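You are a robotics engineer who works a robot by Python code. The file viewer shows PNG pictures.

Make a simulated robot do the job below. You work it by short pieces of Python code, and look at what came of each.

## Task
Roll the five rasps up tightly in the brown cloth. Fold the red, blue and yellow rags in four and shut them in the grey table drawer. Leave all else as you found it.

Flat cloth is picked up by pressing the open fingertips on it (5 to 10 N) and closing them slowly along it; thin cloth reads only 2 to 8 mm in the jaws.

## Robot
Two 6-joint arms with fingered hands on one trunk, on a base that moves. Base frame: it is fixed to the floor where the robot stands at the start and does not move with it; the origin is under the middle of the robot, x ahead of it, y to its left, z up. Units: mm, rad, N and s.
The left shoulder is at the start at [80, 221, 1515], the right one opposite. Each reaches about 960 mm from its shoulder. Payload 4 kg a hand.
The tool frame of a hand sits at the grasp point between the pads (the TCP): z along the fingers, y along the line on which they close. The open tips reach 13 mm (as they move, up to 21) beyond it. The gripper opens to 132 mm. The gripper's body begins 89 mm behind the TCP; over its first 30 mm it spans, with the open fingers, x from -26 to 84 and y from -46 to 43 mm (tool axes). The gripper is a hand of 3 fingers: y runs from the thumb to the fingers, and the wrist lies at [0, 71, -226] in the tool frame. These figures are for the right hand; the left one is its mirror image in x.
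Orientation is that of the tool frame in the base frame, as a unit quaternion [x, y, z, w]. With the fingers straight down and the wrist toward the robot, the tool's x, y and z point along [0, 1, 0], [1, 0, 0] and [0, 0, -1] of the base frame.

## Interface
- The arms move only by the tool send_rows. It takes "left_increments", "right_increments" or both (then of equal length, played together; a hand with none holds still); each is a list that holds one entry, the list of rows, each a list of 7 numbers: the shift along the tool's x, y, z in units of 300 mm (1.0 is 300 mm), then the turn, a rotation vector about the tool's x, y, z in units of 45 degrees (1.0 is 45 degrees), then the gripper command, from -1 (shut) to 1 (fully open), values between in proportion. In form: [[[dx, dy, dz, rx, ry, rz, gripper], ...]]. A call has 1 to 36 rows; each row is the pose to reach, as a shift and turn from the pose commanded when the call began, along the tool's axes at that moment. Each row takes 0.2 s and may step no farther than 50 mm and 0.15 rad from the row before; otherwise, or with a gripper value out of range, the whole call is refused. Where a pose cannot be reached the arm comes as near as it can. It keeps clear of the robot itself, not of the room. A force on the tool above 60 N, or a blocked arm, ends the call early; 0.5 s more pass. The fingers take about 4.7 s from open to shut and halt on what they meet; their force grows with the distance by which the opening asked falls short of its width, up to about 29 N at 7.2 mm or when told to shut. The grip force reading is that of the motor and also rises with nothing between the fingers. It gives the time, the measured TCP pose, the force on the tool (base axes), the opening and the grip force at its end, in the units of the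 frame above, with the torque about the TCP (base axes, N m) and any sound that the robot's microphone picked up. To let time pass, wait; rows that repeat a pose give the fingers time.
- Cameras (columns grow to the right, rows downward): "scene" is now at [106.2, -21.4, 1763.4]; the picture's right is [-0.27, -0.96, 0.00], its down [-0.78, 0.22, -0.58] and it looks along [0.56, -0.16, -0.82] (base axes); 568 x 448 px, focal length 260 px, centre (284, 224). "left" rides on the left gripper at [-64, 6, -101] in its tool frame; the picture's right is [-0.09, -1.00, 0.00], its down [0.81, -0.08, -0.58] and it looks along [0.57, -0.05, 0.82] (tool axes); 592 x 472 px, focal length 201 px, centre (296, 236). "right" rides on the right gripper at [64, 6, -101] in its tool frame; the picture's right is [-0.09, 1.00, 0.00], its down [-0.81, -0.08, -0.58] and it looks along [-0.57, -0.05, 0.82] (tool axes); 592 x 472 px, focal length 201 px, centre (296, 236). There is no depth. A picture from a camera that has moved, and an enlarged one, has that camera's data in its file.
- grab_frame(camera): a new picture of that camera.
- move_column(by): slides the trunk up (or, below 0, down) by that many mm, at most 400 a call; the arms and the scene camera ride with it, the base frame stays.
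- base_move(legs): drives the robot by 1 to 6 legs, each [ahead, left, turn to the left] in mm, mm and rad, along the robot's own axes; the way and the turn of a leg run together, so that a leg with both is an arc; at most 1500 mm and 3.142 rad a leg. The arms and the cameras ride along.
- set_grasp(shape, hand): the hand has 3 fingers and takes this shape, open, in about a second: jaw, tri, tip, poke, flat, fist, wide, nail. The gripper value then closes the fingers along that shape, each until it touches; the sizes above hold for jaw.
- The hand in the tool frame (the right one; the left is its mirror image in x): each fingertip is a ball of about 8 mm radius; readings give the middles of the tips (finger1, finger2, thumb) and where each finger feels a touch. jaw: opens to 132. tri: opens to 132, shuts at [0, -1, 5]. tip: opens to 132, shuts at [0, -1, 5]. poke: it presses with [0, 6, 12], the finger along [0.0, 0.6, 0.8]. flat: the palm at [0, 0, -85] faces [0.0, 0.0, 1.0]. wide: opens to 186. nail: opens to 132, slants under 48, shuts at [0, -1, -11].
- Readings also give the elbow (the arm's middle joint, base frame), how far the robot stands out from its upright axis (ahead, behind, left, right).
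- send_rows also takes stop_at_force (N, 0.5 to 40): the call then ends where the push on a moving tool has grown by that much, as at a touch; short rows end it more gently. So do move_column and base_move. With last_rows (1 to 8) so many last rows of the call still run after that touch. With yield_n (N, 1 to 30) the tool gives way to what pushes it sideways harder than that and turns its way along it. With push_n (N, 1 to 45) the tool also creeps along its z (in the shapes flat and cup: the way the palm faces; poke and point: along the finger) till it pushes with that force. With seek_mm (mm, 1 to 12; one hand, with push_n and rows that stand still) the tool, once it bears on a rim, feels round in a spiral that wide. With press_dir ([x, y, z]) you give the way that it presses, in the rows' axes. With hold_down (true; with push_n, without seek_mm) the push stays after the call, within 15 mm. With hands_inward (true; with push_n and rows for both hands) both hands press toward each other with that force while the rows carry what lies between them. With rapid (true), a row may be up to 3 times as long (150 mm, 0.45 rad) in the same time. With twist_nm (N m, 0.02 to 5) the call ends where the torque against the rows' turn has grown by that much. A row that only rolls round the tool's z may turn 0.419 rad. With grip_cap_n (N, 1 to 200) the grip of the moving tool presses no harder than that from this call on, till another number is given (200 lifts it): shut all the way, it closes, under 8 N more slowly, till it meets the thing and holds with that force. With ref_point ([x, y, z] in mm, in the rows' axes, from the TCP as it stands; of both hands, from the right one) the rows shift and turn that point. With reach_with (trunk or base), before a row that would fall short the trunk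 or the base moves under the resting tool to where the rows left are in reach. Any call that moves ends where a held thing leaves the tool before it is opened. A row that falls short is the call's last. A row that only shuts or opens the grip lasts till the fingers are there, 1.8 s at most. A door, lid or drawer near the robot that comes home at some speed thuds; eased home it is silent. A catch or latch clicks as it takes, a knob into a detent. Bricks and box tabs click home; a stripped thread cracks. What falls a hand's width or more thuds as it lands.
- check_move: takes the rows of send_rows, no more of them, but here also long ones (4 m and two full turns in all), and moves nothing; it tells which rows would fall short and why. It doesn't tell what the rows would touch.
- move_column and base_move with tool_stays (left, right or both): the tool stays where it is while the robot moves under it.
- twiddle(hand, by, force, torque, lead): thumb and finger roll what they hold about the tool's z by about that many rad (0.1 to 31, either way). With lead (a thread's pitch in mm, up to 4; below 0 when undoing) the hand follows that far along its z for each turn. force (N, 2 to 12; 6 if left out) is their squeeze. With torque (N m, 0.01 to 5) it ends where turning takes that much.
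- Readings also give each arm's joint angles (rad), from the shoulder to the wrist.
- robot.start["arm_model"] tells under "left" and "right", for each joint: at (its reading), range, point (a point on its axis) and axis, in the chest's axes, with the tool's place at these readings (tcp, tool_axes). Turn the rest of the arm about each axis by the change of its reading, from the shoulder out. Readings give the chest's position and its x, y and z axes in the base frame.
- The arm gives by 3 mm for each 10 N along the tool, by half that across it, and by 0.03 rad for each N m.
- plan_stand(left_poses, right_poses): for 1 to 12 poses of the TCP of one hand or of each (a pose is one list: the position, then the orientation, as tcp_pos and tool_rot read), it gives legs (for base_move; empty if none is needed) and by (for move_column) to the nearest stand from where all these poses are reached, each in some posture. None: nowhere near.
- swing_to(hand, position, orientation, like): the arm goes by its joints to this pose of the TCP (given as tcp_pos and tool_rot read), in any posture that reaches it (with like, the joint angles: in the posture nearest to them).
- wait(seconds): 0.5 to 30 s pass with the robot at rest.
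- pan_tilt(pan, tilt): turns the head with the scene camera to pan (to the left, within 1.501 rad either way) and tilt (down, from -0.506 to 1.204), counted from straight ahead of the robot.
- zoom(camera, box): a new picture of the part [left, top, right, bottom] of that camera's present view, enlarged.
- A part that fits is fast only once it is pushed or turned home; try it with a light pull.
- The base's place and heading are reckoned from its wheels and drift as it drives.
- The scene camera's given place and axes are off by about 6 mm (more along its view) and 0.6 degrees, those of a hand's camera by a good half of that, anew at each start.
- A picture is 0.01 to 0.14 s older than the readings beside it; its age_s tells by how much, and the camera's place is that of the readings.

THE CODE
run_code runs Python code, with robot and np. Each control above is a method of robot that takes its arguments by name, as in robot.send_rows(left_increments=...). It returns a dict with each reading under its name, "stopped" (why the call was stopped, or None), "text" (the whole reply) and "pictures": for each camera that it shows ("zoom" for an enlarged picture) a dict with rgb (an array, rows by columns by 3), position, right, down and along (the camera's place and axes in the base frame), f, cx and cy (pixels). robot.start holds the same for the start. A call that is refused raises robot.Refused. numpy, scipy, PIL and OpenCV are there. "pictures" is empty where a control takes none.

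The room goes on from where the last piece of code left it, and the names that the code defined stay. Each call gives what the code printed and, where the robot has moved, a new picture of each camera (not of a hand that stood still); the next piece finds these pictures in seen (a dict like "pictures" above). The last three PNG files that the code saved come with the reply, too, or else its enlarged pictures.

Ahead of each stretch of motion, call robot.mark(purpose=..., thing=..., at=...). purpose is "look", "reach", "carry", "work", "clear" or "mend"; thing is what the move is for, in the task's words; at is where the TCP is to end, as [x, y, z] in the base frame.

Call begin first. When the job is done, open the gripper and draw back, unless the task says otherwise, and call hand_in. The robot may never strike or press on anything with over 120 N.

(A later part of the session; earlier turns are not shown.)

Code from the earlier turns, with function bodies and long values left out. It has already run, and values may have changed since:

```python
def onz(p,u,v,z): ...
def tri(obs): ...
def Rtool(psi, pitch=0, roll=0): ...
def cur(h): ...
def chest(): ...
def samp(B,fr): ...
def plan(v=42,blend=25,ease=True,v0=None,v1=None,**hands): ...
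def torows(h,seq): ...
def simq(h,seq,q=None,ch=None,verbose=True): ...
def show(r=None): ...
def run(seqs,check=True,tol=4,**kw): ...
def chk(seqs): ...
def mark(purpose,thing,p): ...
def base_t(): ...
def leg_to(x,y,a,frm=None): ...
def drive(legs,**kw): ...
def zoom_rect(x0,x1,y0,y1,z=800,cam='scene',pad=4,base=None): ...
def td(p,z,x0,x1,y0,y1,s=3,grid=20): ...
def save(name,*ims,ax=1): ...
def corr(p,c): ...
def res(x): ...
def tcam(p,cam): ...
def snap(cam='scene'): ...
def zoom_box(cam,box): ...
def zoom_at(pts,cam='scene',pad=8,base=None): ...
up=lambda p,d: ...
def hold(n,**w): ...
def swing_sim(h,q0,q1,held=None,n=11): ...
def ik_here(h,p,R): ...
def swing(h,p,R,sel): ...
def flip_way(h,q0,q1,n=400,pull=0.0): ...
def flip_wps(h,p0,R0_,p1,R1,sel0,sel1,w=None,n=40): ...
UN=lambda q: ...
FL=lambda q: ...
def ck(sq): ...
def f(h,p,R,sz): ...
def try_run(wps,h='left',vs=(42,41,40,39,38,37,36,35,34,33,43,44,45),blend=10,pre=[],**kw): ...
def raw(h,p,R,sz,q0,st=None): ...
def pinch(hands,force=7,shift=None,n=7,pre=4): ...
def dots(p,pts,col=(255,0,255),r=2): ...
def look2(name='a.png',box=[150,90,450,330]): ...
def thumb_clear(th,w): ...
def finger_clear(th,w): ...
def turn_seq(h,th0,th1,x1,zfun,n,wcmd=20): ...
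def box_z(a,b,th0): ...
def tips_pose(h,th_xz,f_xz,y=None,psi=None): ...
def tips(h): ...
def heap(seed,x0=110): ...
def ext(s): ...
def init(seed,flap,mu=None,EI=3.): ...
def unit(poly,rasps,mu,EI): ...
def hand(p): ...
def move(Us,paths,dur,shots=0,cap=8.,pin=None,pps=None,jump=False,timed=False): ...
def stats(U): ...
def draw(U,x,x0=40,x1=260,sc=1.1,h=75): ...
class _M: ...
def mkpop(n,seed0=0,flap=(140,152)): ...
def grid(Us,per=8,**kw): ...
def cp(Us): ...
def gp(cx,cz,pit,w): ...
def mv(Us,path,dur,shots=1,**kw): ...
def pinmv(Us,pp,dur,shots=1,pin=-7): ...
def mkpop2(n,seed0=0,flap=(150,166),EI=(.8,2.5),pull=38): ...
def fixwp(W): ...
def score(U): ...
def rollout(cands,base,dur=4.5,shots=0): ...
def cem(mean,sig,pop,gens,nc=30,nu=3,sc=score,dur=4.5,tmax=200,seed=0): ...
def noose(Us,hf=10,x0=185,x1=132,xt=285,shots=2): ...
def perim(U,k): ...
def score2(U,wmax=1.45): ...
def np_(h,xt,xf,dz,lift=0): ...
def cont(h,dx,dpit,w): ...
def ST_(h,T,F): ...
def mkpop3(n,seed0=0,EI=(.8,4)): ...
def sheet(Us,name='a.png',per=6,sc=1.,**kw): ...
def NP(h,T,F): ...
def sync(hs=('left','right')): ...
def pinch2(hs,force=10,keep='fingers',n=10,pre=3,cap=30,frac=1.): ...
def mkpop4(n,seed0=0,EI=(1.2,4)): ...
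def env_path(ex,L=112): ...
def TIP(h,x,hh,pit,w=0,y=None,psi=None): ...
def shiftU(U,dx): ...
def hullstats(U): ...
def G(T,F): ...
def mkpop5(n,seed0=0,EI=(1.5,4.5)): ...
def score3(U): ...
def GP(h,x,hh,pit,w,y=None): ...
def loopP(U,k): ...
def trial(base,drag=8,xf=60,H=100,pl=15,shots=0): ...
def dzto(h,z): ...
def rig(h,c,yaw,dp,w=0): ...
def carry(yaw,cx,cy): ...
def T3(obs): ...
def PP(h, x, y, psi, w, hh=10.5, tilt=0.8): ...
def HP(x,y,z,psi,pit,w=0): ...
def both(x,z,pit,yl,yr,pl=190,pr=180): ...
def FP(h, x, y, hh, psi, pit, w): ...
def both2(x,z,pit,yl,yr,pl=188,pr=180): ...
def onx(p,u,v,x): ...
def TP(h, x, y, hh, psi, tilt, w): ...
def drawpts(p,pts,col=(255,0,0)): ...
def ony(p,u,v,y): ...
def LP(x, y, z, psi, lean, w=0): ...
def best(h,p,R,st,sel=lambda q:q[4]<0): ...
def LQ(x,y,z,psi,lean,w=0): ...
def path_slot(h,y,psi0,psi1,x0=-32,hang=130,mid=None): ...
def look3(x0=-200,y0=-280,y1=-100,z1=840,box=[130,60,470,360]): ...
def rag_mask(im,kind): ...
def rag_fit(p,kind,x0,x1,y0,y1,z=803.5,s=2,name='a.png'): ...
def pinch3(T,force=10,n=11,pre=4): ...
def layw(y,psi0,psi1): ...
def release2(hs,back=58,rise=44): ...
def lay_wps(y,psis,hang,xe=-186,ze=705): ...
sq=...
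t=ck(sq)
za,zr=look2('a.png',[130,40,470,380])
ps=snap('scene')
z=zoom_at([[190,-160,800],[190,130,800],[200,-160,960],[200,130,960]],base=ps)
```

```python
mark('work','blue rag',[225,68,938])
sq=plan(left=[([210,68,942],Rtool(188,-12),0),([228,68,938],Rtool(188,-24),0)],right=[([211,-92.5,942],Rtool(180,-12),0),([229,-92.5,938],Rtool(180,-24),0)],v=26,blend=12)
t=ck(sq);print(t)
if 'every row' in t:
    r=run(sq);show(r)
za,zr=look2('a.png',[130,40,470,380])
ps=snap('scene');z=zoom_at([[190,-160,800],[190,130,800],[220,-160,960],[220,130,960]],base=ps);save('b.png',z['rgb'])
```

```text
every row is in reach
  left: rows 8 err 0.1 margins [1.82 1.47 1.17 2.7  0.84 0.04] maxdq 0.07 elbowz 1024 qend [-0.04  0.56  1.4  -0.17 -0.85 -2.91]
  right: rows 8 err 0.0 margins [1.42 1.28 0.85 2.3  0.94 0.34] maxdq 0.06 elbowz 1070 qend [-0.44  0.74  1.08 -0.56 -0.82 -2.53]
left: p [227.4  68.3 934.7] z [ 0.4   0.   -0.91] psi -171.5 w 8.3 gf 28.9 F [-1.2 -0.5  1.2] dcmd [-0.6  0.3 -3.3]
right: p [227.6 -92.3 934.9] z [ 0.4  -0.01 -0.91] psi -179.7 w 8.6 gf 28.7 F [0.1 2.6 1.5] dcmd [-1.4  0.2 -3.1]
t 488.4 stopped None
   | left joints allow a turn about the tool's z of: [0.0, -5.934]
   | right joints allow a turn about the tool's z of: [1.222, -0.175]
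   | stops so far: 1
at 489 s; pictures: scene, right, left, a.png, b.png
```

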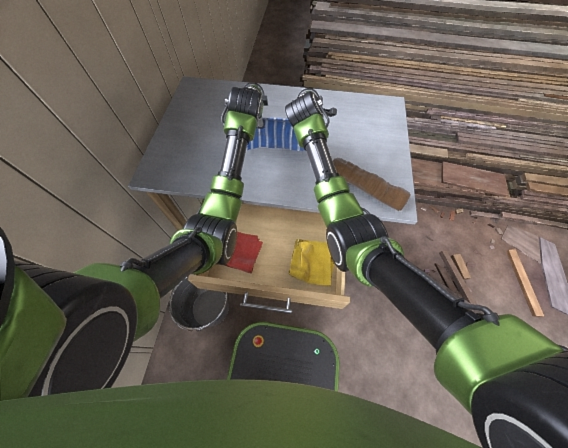

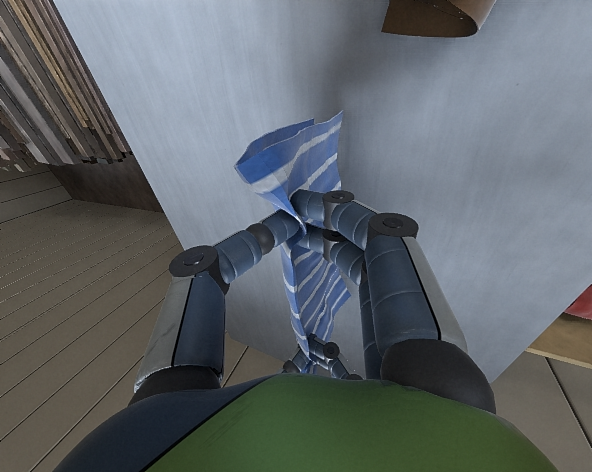

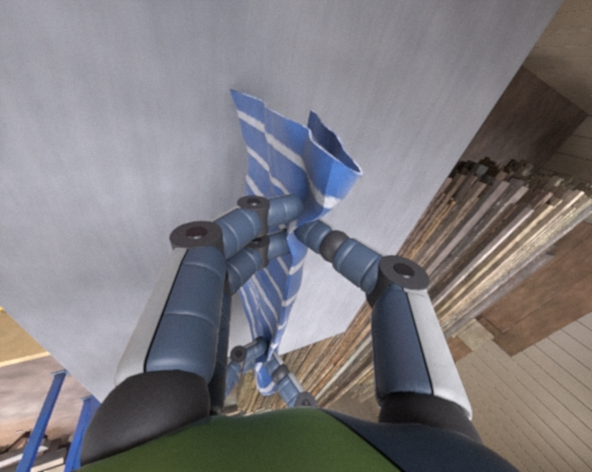

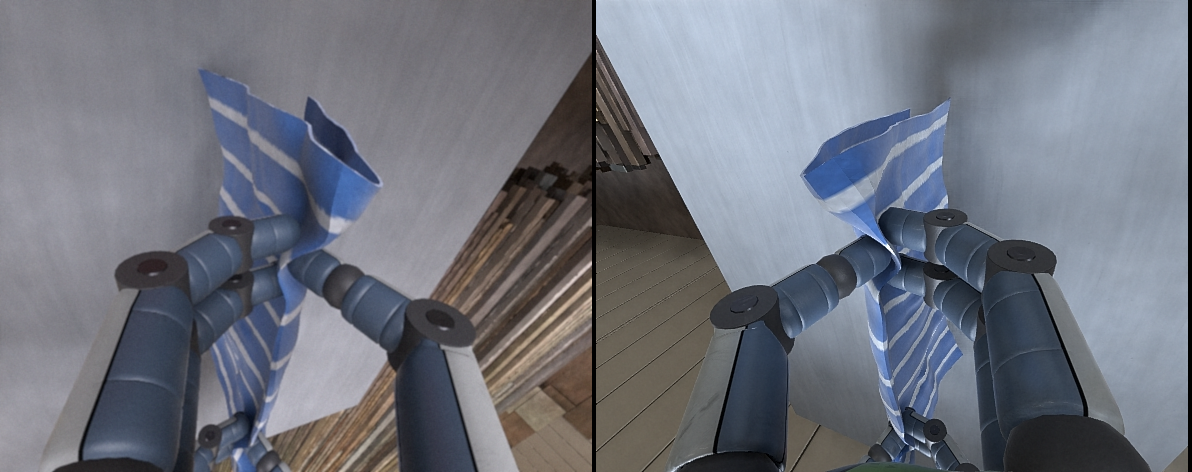

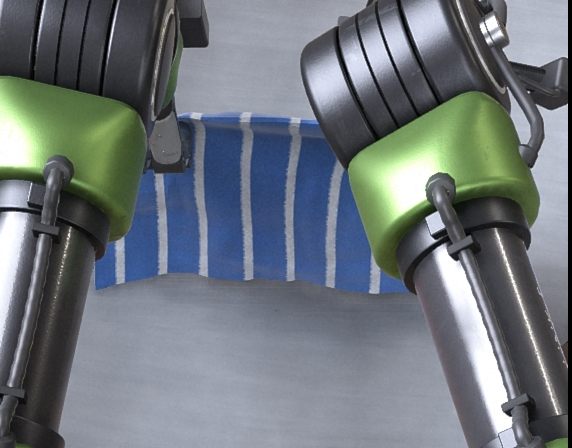

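```python
print('near L',tri([(za,200,70),(zr,366,352)]))
print('near R',ony(zr,352,100,-145),'far R',ony(zr,313,110,-140),'far L',ony(za,308,97,128))
```

```text
near L (array([210.33, 121.11, 797.3 ]), [np.float64(0.20035163003693993), np.float64(0.2003516300369049)])
near R [ 221.75 -145.    857.47] far R [ 249.89 -140.    840.52] far L [213.41 128.   944.09]
at 489 s; pictures: none, as the robot has not moved
```

```python
mark('work','blue rag',[66,68,822])
def layw(y,psi0,psi1):
    return [([218,y,922],Rtool(psi0,-26),0),([170,y,898],Rtool(psi0,-30),0),([88,y,830],Rtool(psi1,-35),0),([66,y,823],Rtool(psi1,-36),0)]
sq=plan(left=layw(68,188,186),right=layw(-92.5,180,180),v=19,blend=10,v0=8,v1=5)
t=ck(sq);print(t)
if 'every row' in t:
    r=run(sq);show(r)
za,zr=look2('a.png',[130,40,470,380])
ps=snap('scene');z=zoom_rect(0,260,-200,170,800,base=ps);save('b.png',td(z,804,0,260,-200,170,s=3,grid=20))
```

```text
every row is in reach
  left: rows 14 err 0.0 margins [1.81 1.11 0.79 2.57 1.18 0.1 ] maxdq 0.06 elbowz 947 qend [-0.06 -0.04  1.77 -0.29 -0.42 -2.78]
  right: rows 14 err 0.1 margins [1.24 1.34 1.06 1.81 1.2  0.49] maxdq 0.07 elbowz 962 qend [-0.63  0.19  1.5  -1.05 -0.73 -2.05]
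left: p [ 64.6  68.4 820.2] z [ 0.58  0.   -0.81] psi -172.6 w 8.3 gf 29.0 F [-1.2 -1.5  1.8] dcmd [-1.4  0.4 -2.8]
right: p [ 64.4 -93.4 820.6] z [ 0.58 -0.   -0.81] psi -179.6 w 8.5 gf 28.7 F [0.1 4.3 1.8] dcmd [-1.6 -0.9 -2.4]
t 492.4 stopped None
   | left joints allow a turn about the tool's z of: [0.0, -5.934]
   | right joints allow a turn about the tool's z of: [5.585, -0.524]
   | stops so far: 1
at 493 s; pictures: scene, right, left, a.png, b.png
```

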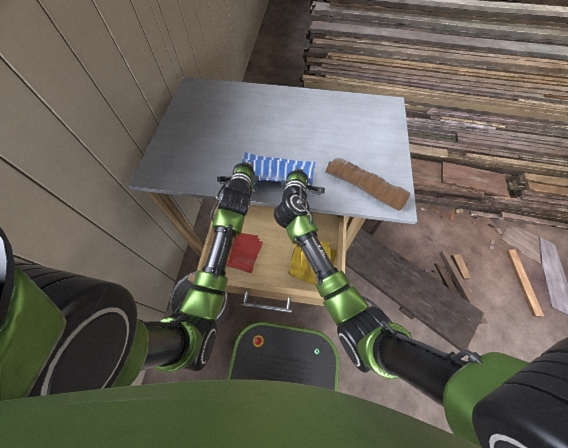

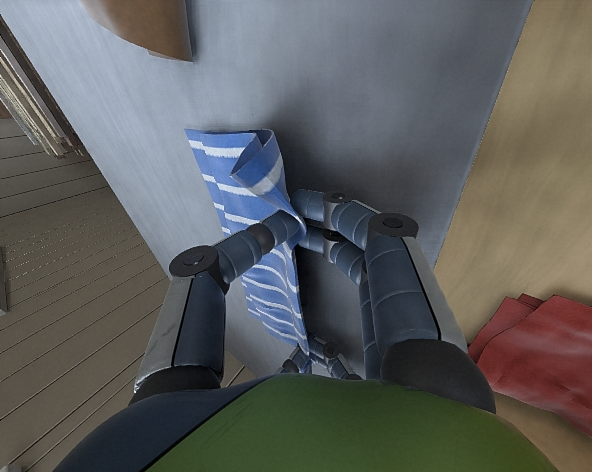

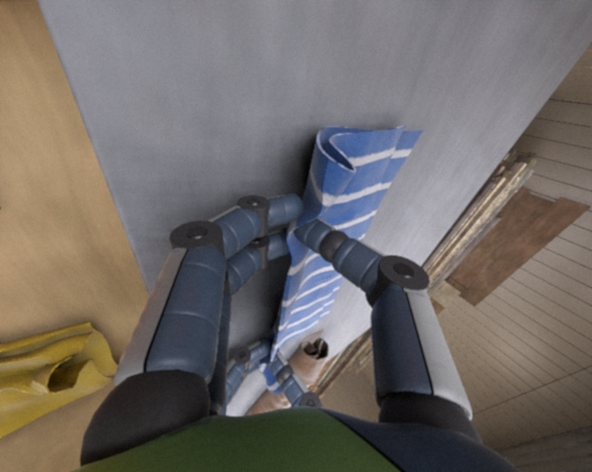

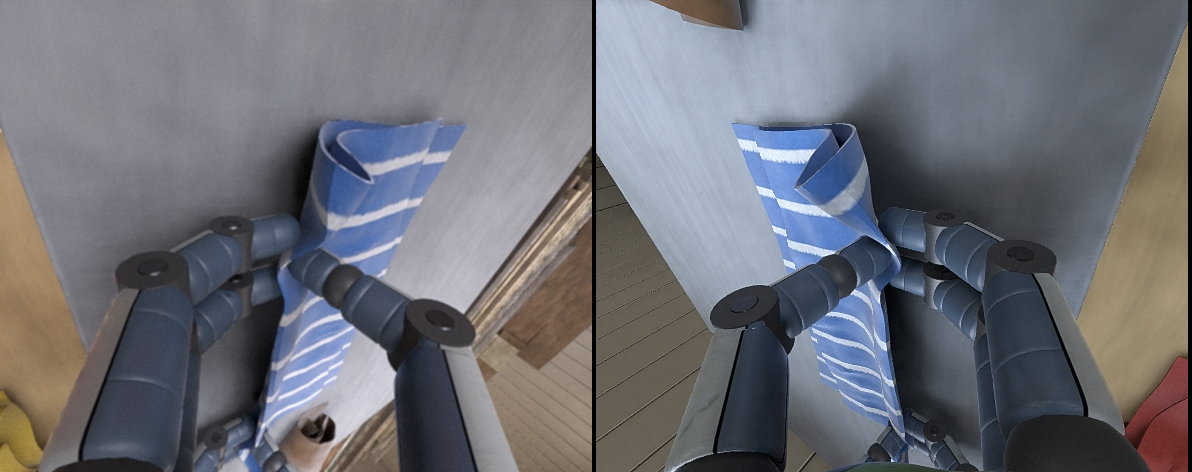

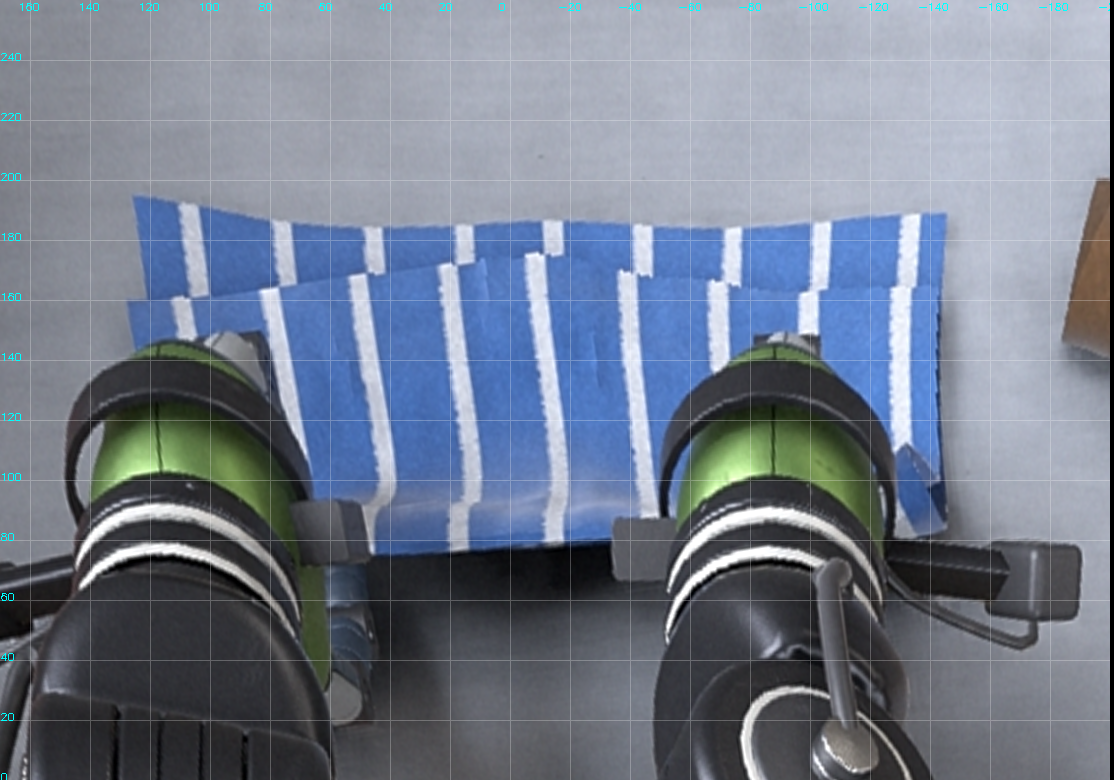

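```python
mark('clear','blue rag',[5,68,876])
r=release2(['left','right'])
ps=snap('scene');z=zoom_rect(0,260,-200,170,800,base=ps);save('b.png',td(z,804,0,260,-200,170,s=3,grid=20))
za,zr=look2('a.png',[130,60,470,380])
```

```text
left: rows 12 err 0.0 margins [1.8  0.97 0.5  2.58 1.43 0.15] maxdq 0.07 elbowz 946 qend [-0.07 -0.18  2.07 -0.24 -0.58 -2.85]
  right: rows 12 err 0.1 margins [1.15 1.23 0.78 1.82 1.11 0.8 ] maxdq 0.07 elbowz 953 qend [-0.72  0.08  1.79 -0.96 -0.9  -2.2 ]
left: p [  4.   68.6 874.7] z [ 0.59 -0.   -0.81] psi -172.5 w 38.7 gf 0.1 F [-1.4  0.6  1.3] dcmd [-1.   0.6 -2.3]
right: p [  3.2 -93.4 874.4] z [ 0.58 -0.   -0.81] psi -179.6 w 38.9 gf 0.0 F [0.4 1.9 1.8] dcmd [-1.8 -0.9 -2.6]
t 495.6 stopped None
   | left joints allow a turn about the tool's z of: [0.0, -2.269]
   | right joints allow a turn about the tool's z of: [1.745, -0.524]
   | stops so far: 1
at 496 s; pictures: scene, right, left, b.png, a.png
```

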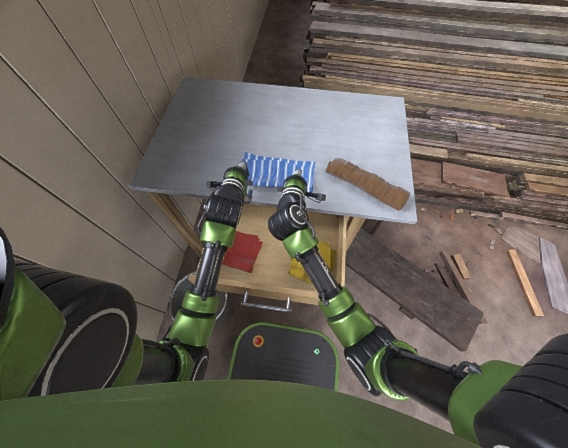

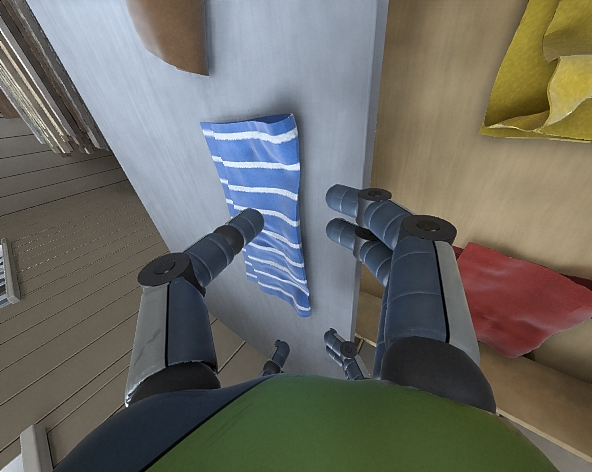

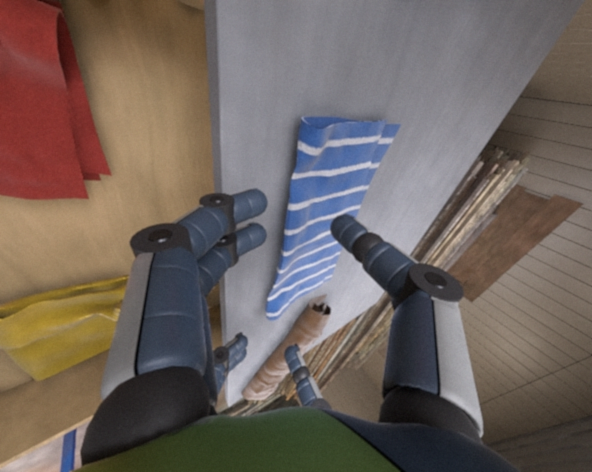

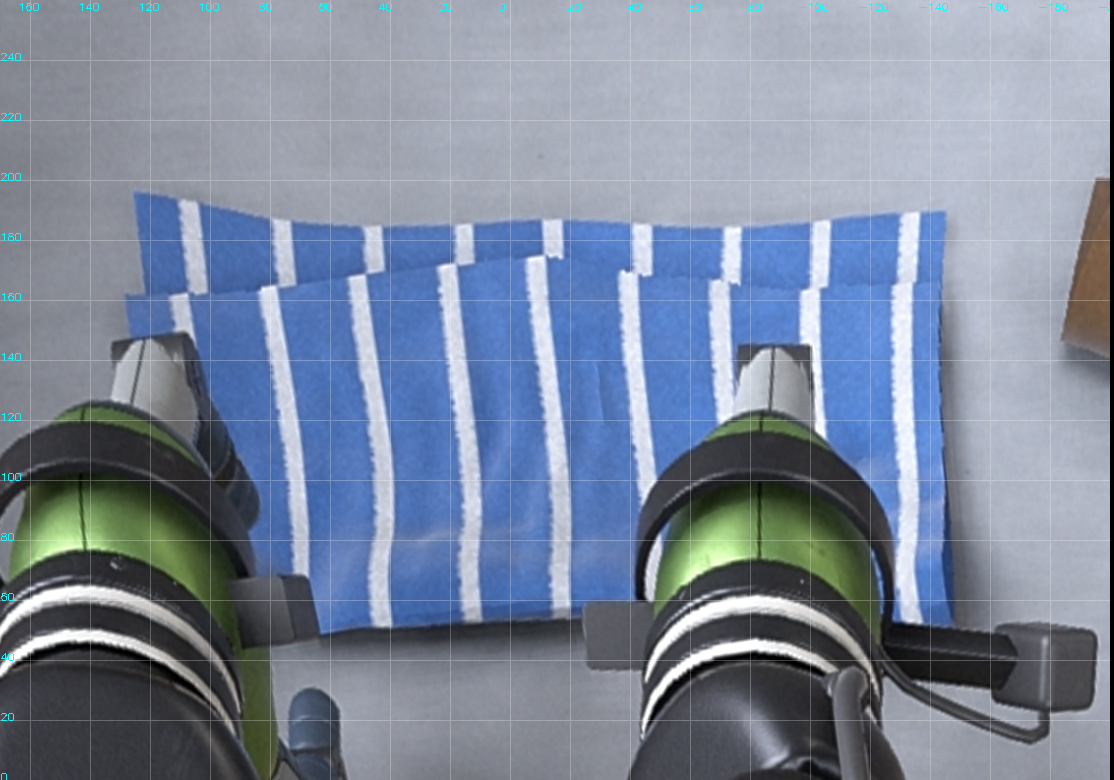

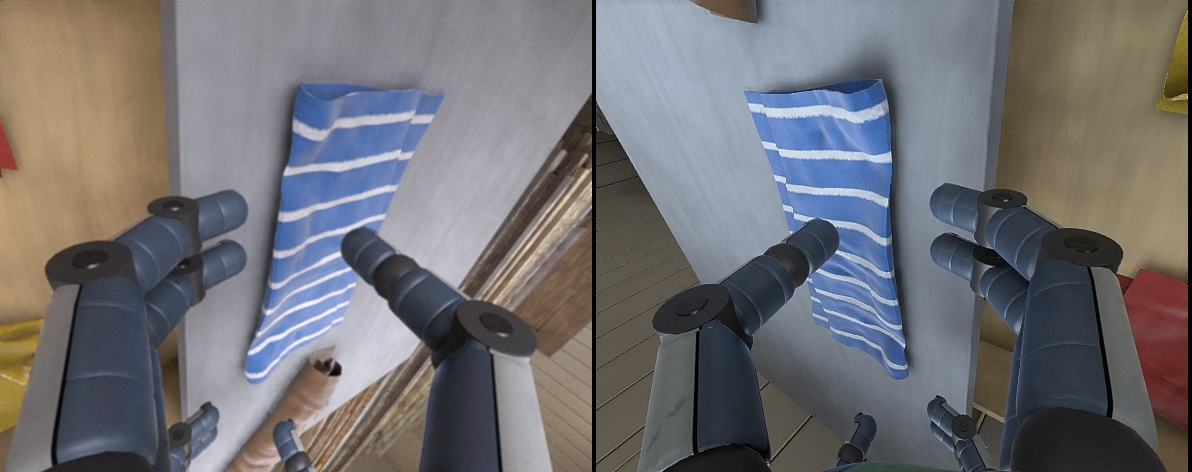

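```python
print(onz(za,444,96,803),onz(za,417,90,805),onz(zr,149,91,803),onz(zr,167,92,805))
pL,RL,_=TP('left',186,113,14,195,4.0,108);pR,RR,_=TP('right',182,-131,14,171,4.2,102)
mark('reach','blue rag',pL)
sq=plan(left=[(pL+[-45,-8,58],Rtool(193,-8),100),(pL+[0,0,22],RL,108),(pL,RL,108)],right=[(pR+[-45,8,58],Rtool(174,-8),96),(pR+[0,0,22],RR,102),(pR,RR,102)],v=30,v1=5,blend=18)
t=ck(sq);print(t,len(sq['left']))
if 'every row' in t:
    r=run(sq);show(r);print(tips('left'),tips('right'))
za,zr=look2('a.png',[130,100,470,330])
pl=snap('left');pr=snap('right');save('b.png',td(pl,803,20,230,20,160,s=3,grid=20),td(pr,803,20,230,-180,-40,s=3,grid=20))
```

```text
[197.93 127.11 803.  ] [155.17 127.26 805.  ] [ 187.59 -143.45  803.  ] [ 161.25 -142.6   805.  ]
every row is in reach 12
  left: rows 12 err 0.0 margins [1.8  1.   0.51 2.64 0.77 0.1 ] maxdq 0.16 elbowz 946 qend [-0.    0.53  1.25 -0.16 -1.18 -2.87]
  right: rows 12 err 0.0 margins [1.17 1.26 0.78 1.95 0.77 0.46] maxdq 0.17 elbowz 955 qend [-0.41  0.69  0.98 -0.36 -1.15 -2.51]
left: p [124.9  97.4 820.7] z [-0.07 -0.02 -1.  ] psi -165.2 w 108.2 gf 0.1 F [ 0.3 -0.3  0.7] dcmd [-0.7  0.6 -3.2]
right: p [ 122.1 -123.1  820.9] z [-0.07  0.   -1.  ] psi 170.9 w 103.7 gf 0.0 F [0.8 0.8 0.1] dcmd [-1.1 -1.4 -3. ]
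t 498.5 stopped None
   | left joints allow a turn about the tool's z of: [0.0, -1.745]
   | right joints allow a turn about the tool's z of: [0.873, -0.349]
   | stops so far: 1
[[ 61.1  92.2 820.4]
 [ 67.7  69.9 820.4]
 [185.1 113.  810.4]] [[  62.7 -125.5  818.9]
 [  66.4 -102.   819.1]
 [ 181.1 -132.2  812.7]]
at 499 s; pictures: scene, right, left, a.png, b.png
```

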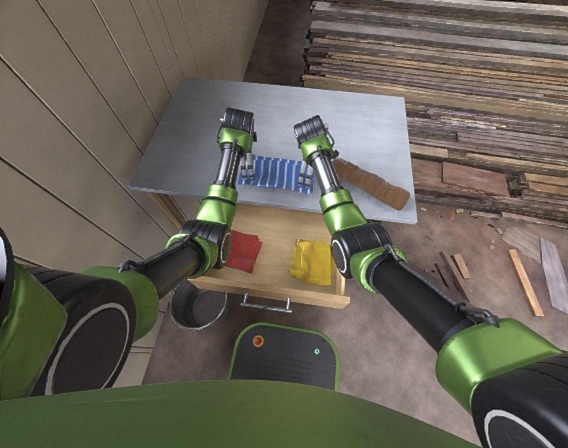

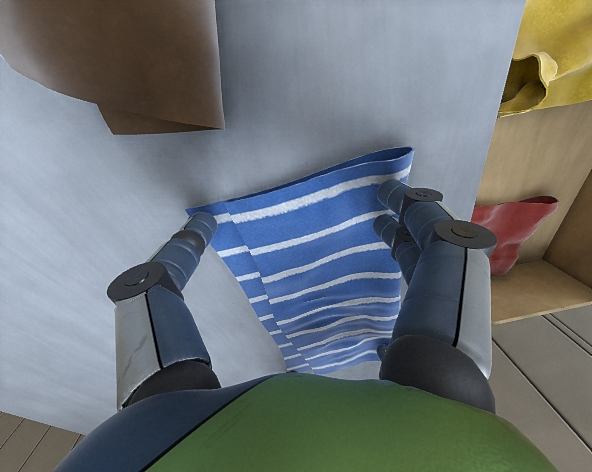

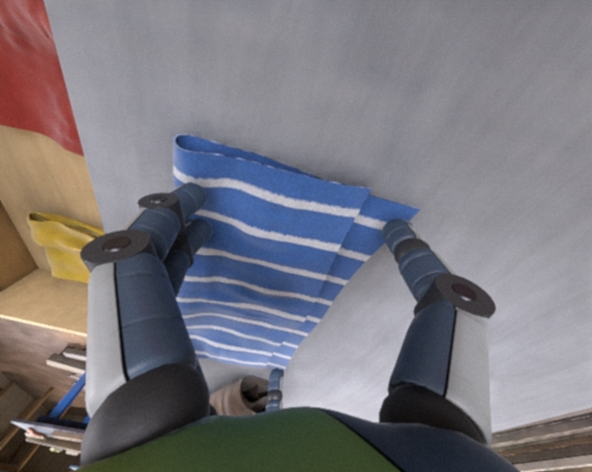

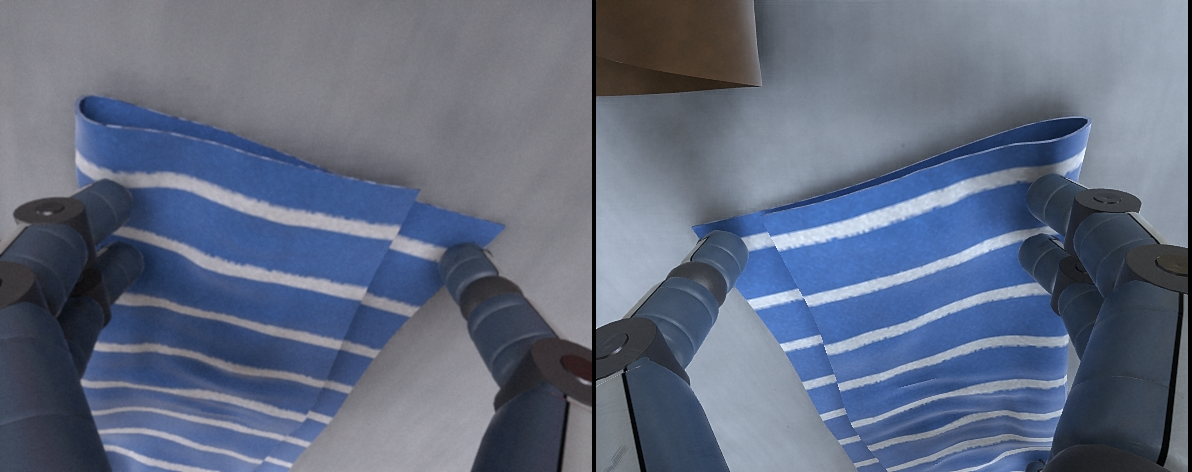

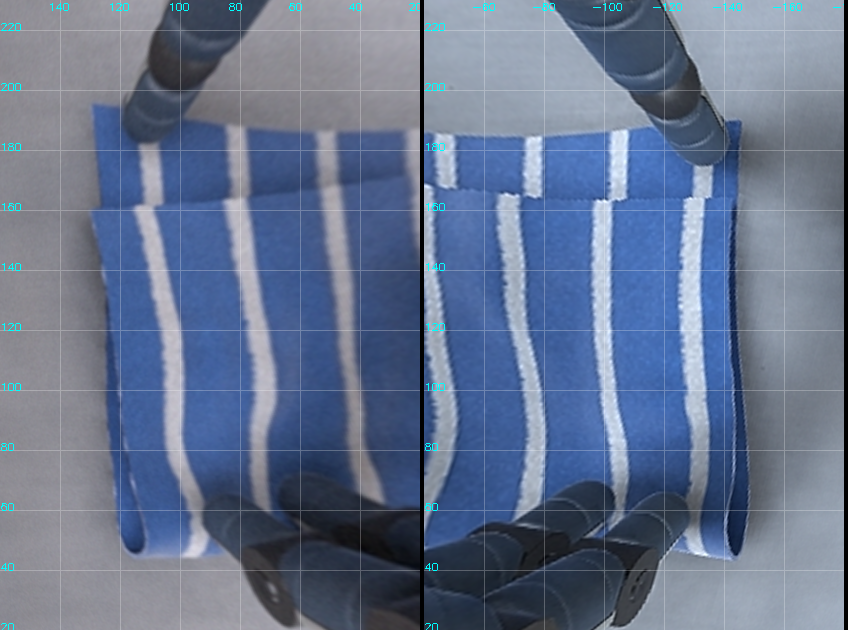

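```python
mark('work','blue rag',[135,100,818])
n=5
sL=[TP('left',187,113,12.5,195,3.0,108)]*4+[TP('left',187,113,12.5,195,3.0+1.2*k/n,108-24*k/n) for k in range(1,n+1)]
sR=[TP('right',183,-130.5,12,171,4.2,102)]*4+[TP('right',183,-130.5,12,171,4.2+.7*k/n,102-16*k/n) for k in range(1,n+1)]
sL+=[sL[-1]];sR+=[sR[-1]]
r=run({'left':sL,'right':sR},push_n=5);sync();show(r);print(tips('left'),tips('right'))
za,zr=look2('a.png',[130,100,470,330])
ps=snap('scene');z=zoom_rect(0,260,-200,170,800,base=ps);save('b.png',td(z,804,0,260,-200,170,s=3,grid=20))
```

```text
left: rows 10 err 0.0 margins [1.86 1.6  1.16 2.69 0.85 0.13] maxdq 0.02 elbowz 1015 qend [ 0.    0.56  1.19 -0.16 -1.15 -2.87]
  right: rows 10 err 0.0 margins [1.45 1.44 0.88 2.51 0.86 0.49] maxdq 0.02 elbowz 1057 qend [-0.4   0.72  0.92 -0.35 -1.13 -2.51]
left: p [137.9 100.7 817.5] z [-0.05 -0.02 -1.  ] psi -165.0 w 83.7 gf 0.0 F [ 0.7 -0.4  2.7] dcmd [ 0.1 -0.1  0.8]
right: p [ 131.9 -123.1  817.9] z [-0.07  0.   -1.  ] psi 171.1 w 89.3 gf 0.1 F [-0.1  0.2  1.9] dcmd [0. 0. 0.]
t 501.5 stopped stopped in row 10 (right hand): the held thing left the tool; the commanded pose is now the measured one
   | left joints allow a turn about the tool's z of: [0.0, -1.571]
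   | right joints allow a turn about the tool's z of: [0.698, -0.349]
   | stops so far: 1
   | stopped in row 10 (right hand): the held thing left the tool; the commanded pose is now the measured one
[[ 86.7  99.2 815.1]
 [ 92.8  75.7 815.3]
 [188.6 114.  810.3]] [[  80.2 -127.1  816.7]
 [  82.7 -102.6  815.7]
 [ 186.4 -131.7  809.9]]
at 502 s; pictures: scene, right, left, a.png, b.png
```

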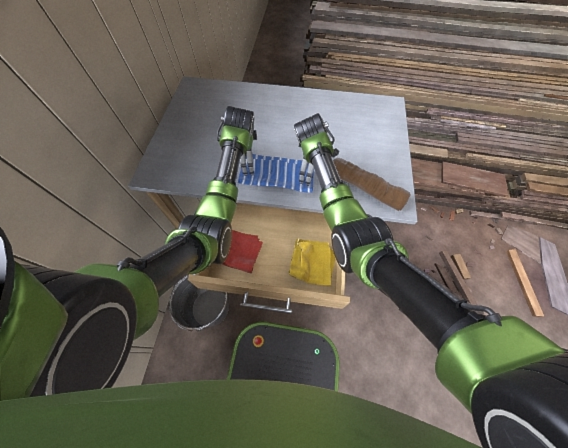

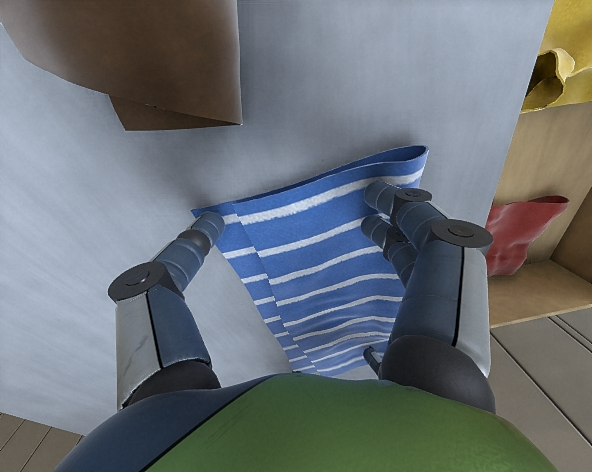

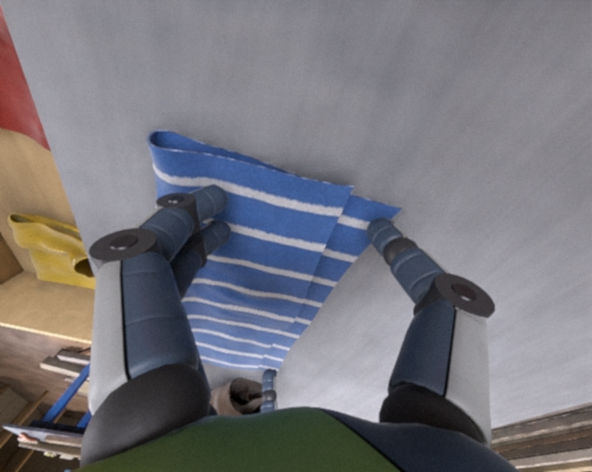

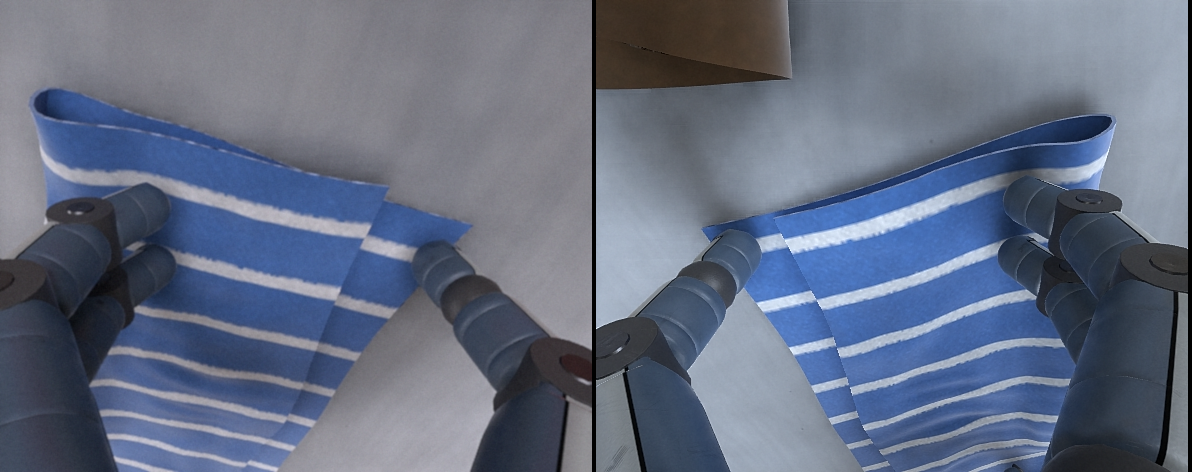

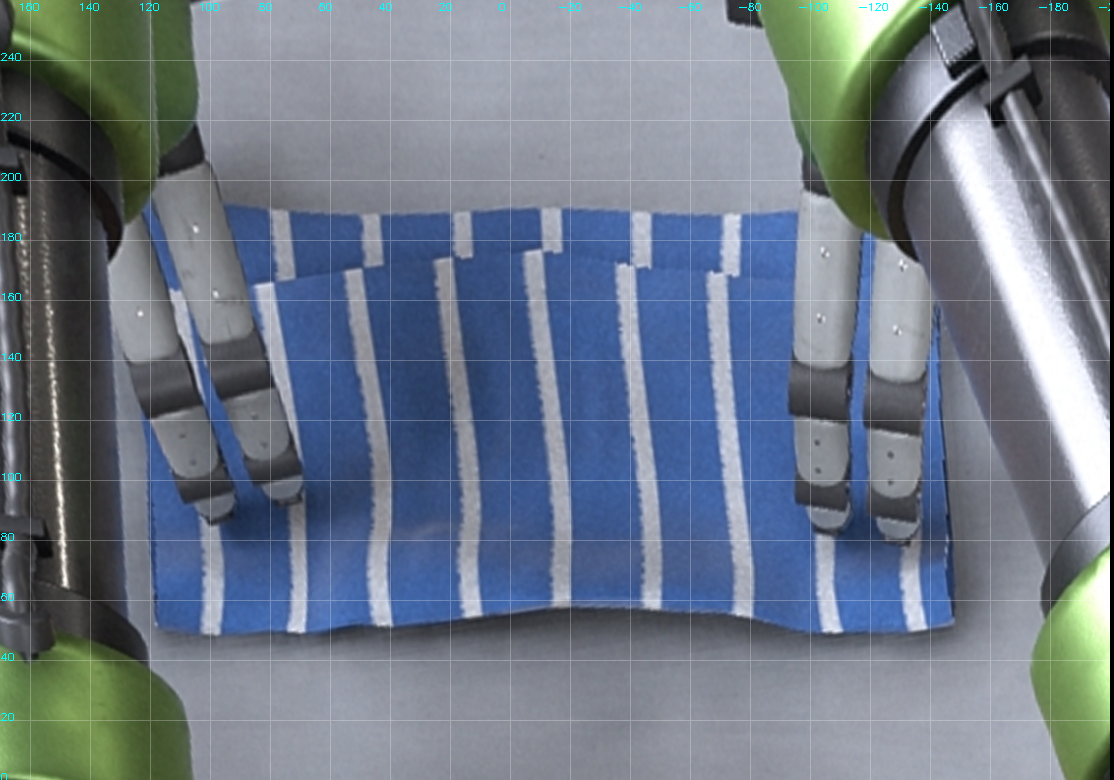

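```python
p0,R0,w0=cur('left');q0,Q0,v0=cur('right')
p,R,w=PP('left',119,-10,270,60,hh=13.5)
mark('reach','blue rag',p)
sq=plan(left=[(up(p0,38),R0,w0),(p+[8,45,55],Rtool(245),64),(p+[0,0,24],R,60),(p,R,w)],right=[(up(q0,55),Q0,v0),([70,-240,905],Rtool(170),70),([-70,-370,900],Rtool(167,-5),45)],v=42,v1=5,blend=16)
t=ck(sq);print(t,[round(float(a[0][1]-b[0][1])) for a,b in zip(sq['left'],sq['right'])])
if 'every row' in t:
    r=run(sq);show(r);print(tips('left'))
pl=snap('left');save('a.png',td(pl,805,0,260,-200,170,s=3,grid=20))
```

```text
every row is in reach [224, 222, 223, 241, 258, 276, 293, 306, 317, 326, 335, 342, 350, 357, 360]
  left: rows 15 err 0.1 margins [1.61 1.4  0.79 2.16 0.22 0.13] maxdq 0.15 elbowz 1024 qend [-0.26  0.76  0.83 -0.67 -1.74 -1.38]
  right: rows 15 err 0.0 margins [1.46 1.13 0.34 2.51 0.54 0.08] maxdq 0.16 elbowz 948 qend [-0.02 -0.02  2.22 -0.16 -1.43 -2.93]
left: p [118.8 -11.7 820.3] z [-0.01 -0.01 -1.  ] psi -90.3 w 60.5 gf 0.0 F [ 0.4 -0.2  0.9] dcmd [-0.2 -1.3  0.7]
right: p [ -70.7 -370.1  900.2] z [ 0.08 -0.   -1.  ] psi 167.0 w 45.5 gf 0.1 F [1.2 0.9 1. ] dcmd [-0.7 -0.1  0.2]
t 506.0 stopped None
   | left joints allow a turn about the tool's z of: [1.571, -0.524]
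   | right joints allow a turn about the tool's z of: [1.222, 0.0]
   | stops so far: 1
[[106.2 -49.6 816.2]
 [131.1 -49.2 816.1]
 [119.3  26.9 815.8]]
at 506 s; pictures: scene, right, left, a.png
```

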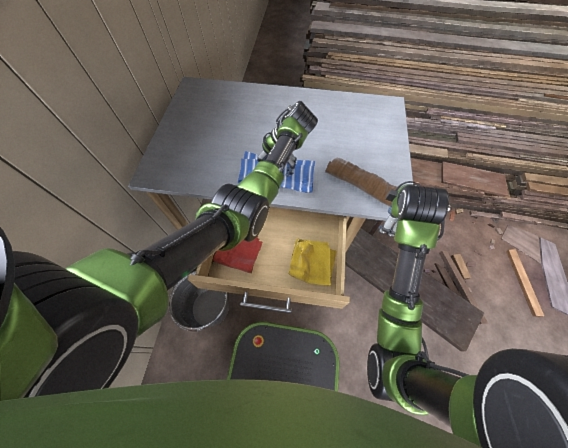

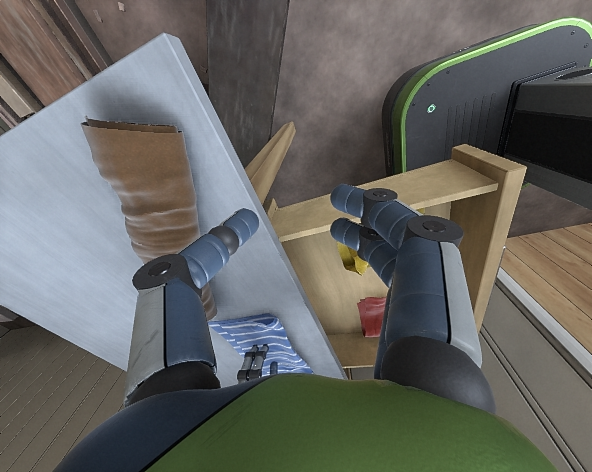

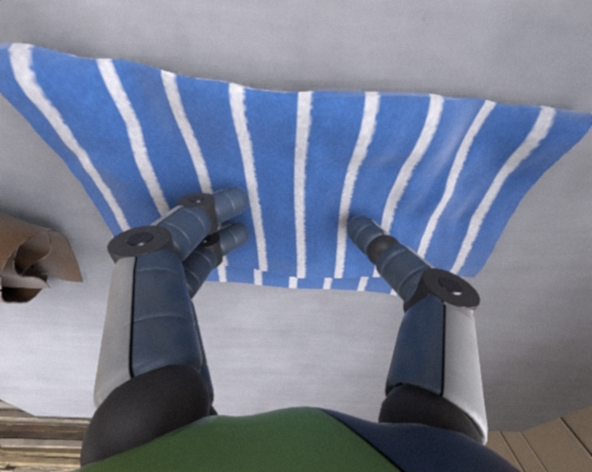

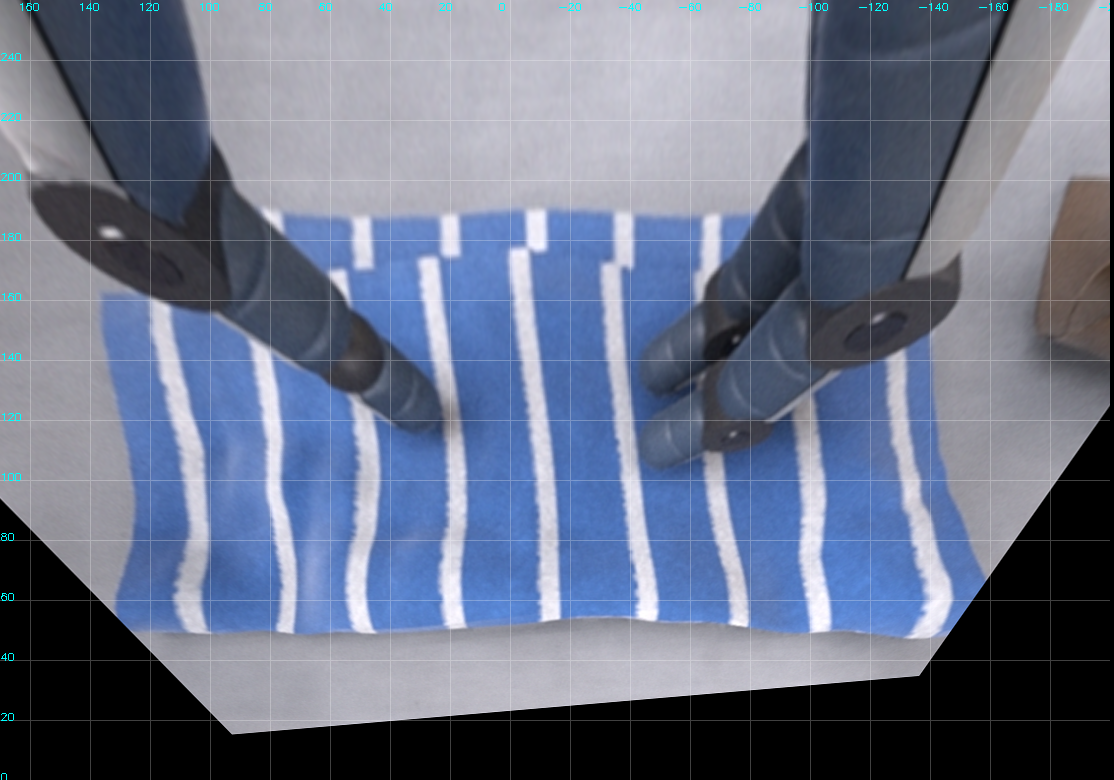

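```python
mark('work','blue rag',[119,-7,813])
r=pinch3({'left':PP('left',119,-6.5,270.5,60,hh=10)},n=12,pre=4);print(tips('left'))
save('a.png',zoom_box('left',[60,40,540,350])['rgb'],zoom_box('right',[200,295,330,385])['rgb'])
```

```text
left: p [119.4  -9.1 812.7] z [-0.   -0.02 -1.  ] psi -89.7 w 11.9 gf 28.9 F [ 0.5 -0.6 10.6] dcmd [ 0.1 -0.1  3.2]
right: p [ -70.6 -370.7  900. ] z [ 0.08 -0.   -1.  ] psi 167.0 w 45.5 gf 0.0 F [1.  1.7 1.1] dcmd [-0.6 -0.7  0. ]
t 513.1 stopped None
   | left_mean force: [-0.01, -0.59, 9.69]
   | right_mean force: [0.58, 0.97, 1.0]
   | left joints allow a turn about the tool's z of: [1.571, -0.524]
   | stops so far: 1
[[106.9 -18.9 810.8]
 [132.  -17.5 810.3]
 [119.   -1.7 811.4]]
at 513 s; pictures: scene, left, a.png
```

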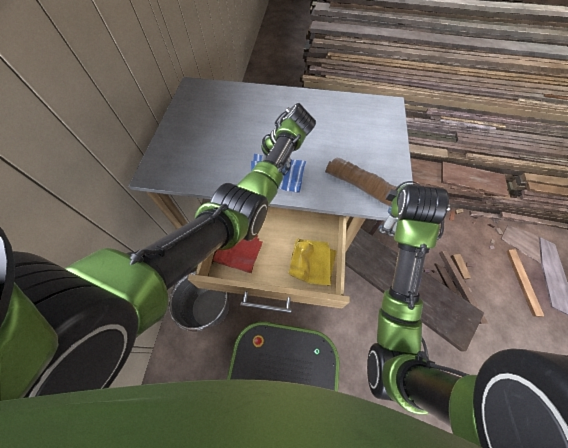

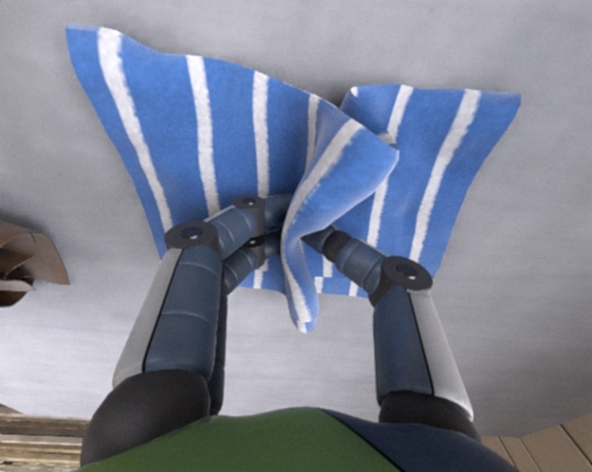

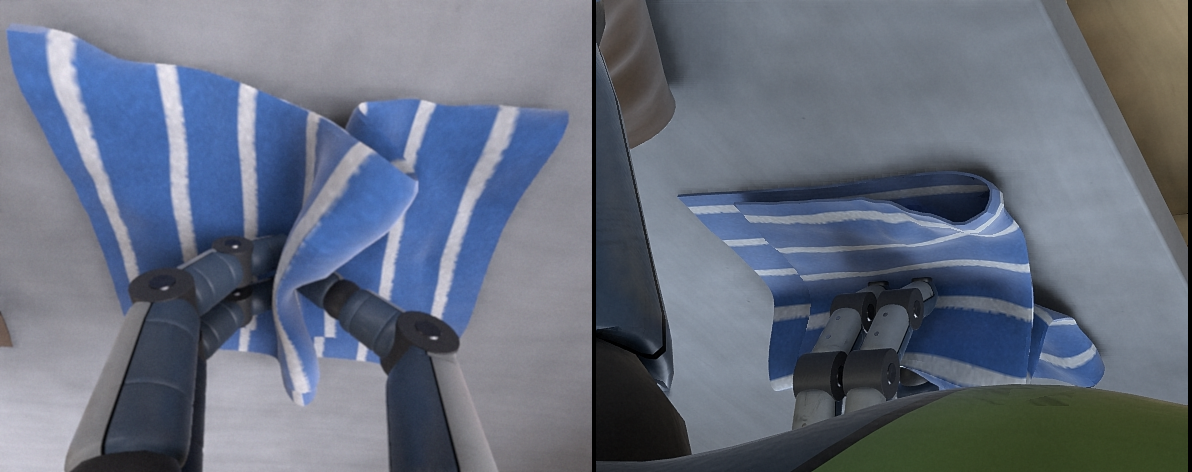

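```python
mark('work','blue rag',[108,-6,948])
sq1=plan(left=[([119.3,-9,830],Rtool(270),0),([119,-9,897],Rtool(270),0),([108,-6,948],Rtool(262,-2),0)],v=22,v0=5)
r=run(sq1);show(r)
za=zoom_box('left',[130,40,470,360]);zr=zoom_at([[30,-80,800],[210,60,800],[30,60,960],[210,-80,960]],'right');save('a.png',za['rgb'],zr['rgb'])
ps=snap('scene')
z=zoom_at([[-300,-290,690],[0,180,690],[-300,180,690],[0,-290,690]],base=ps)
save('b.png',td(z,688,-300,20,-300,180,s=2.5,grid=20))
```

```text
left: rows 10 err 0.0 margins [1.6  1.39 0.75 2.1  0.07 1.25] maxdq 0.09 elbowz 1066 qend [-0.27  0.72  1.28 -0.76 -1.94 -1.75]
left: p [107.5  -6.1 947.3] z [ 0.03  0.   -1.  ] psi -97.7 w 11.2 gf 29.3 F [-0.1  0.2  0.3] dcmd [-0.5 -0.1 -0.7]
right: p [ -70.  -370.4  899.7] z [ 0.08 -0.   -1.  ] psi 167.0 w 45.5 gf 0.1 F [0.6 0.2 0.9] dcmd [ 0.  -0.4 -0.3]
t 515.7 stopped None
   | left joints allow a turn about the tool's z of: [1.396, 0.0]
   | stops so far: 1
at 517 s; pictures: scene, left, a.png, b.png
```

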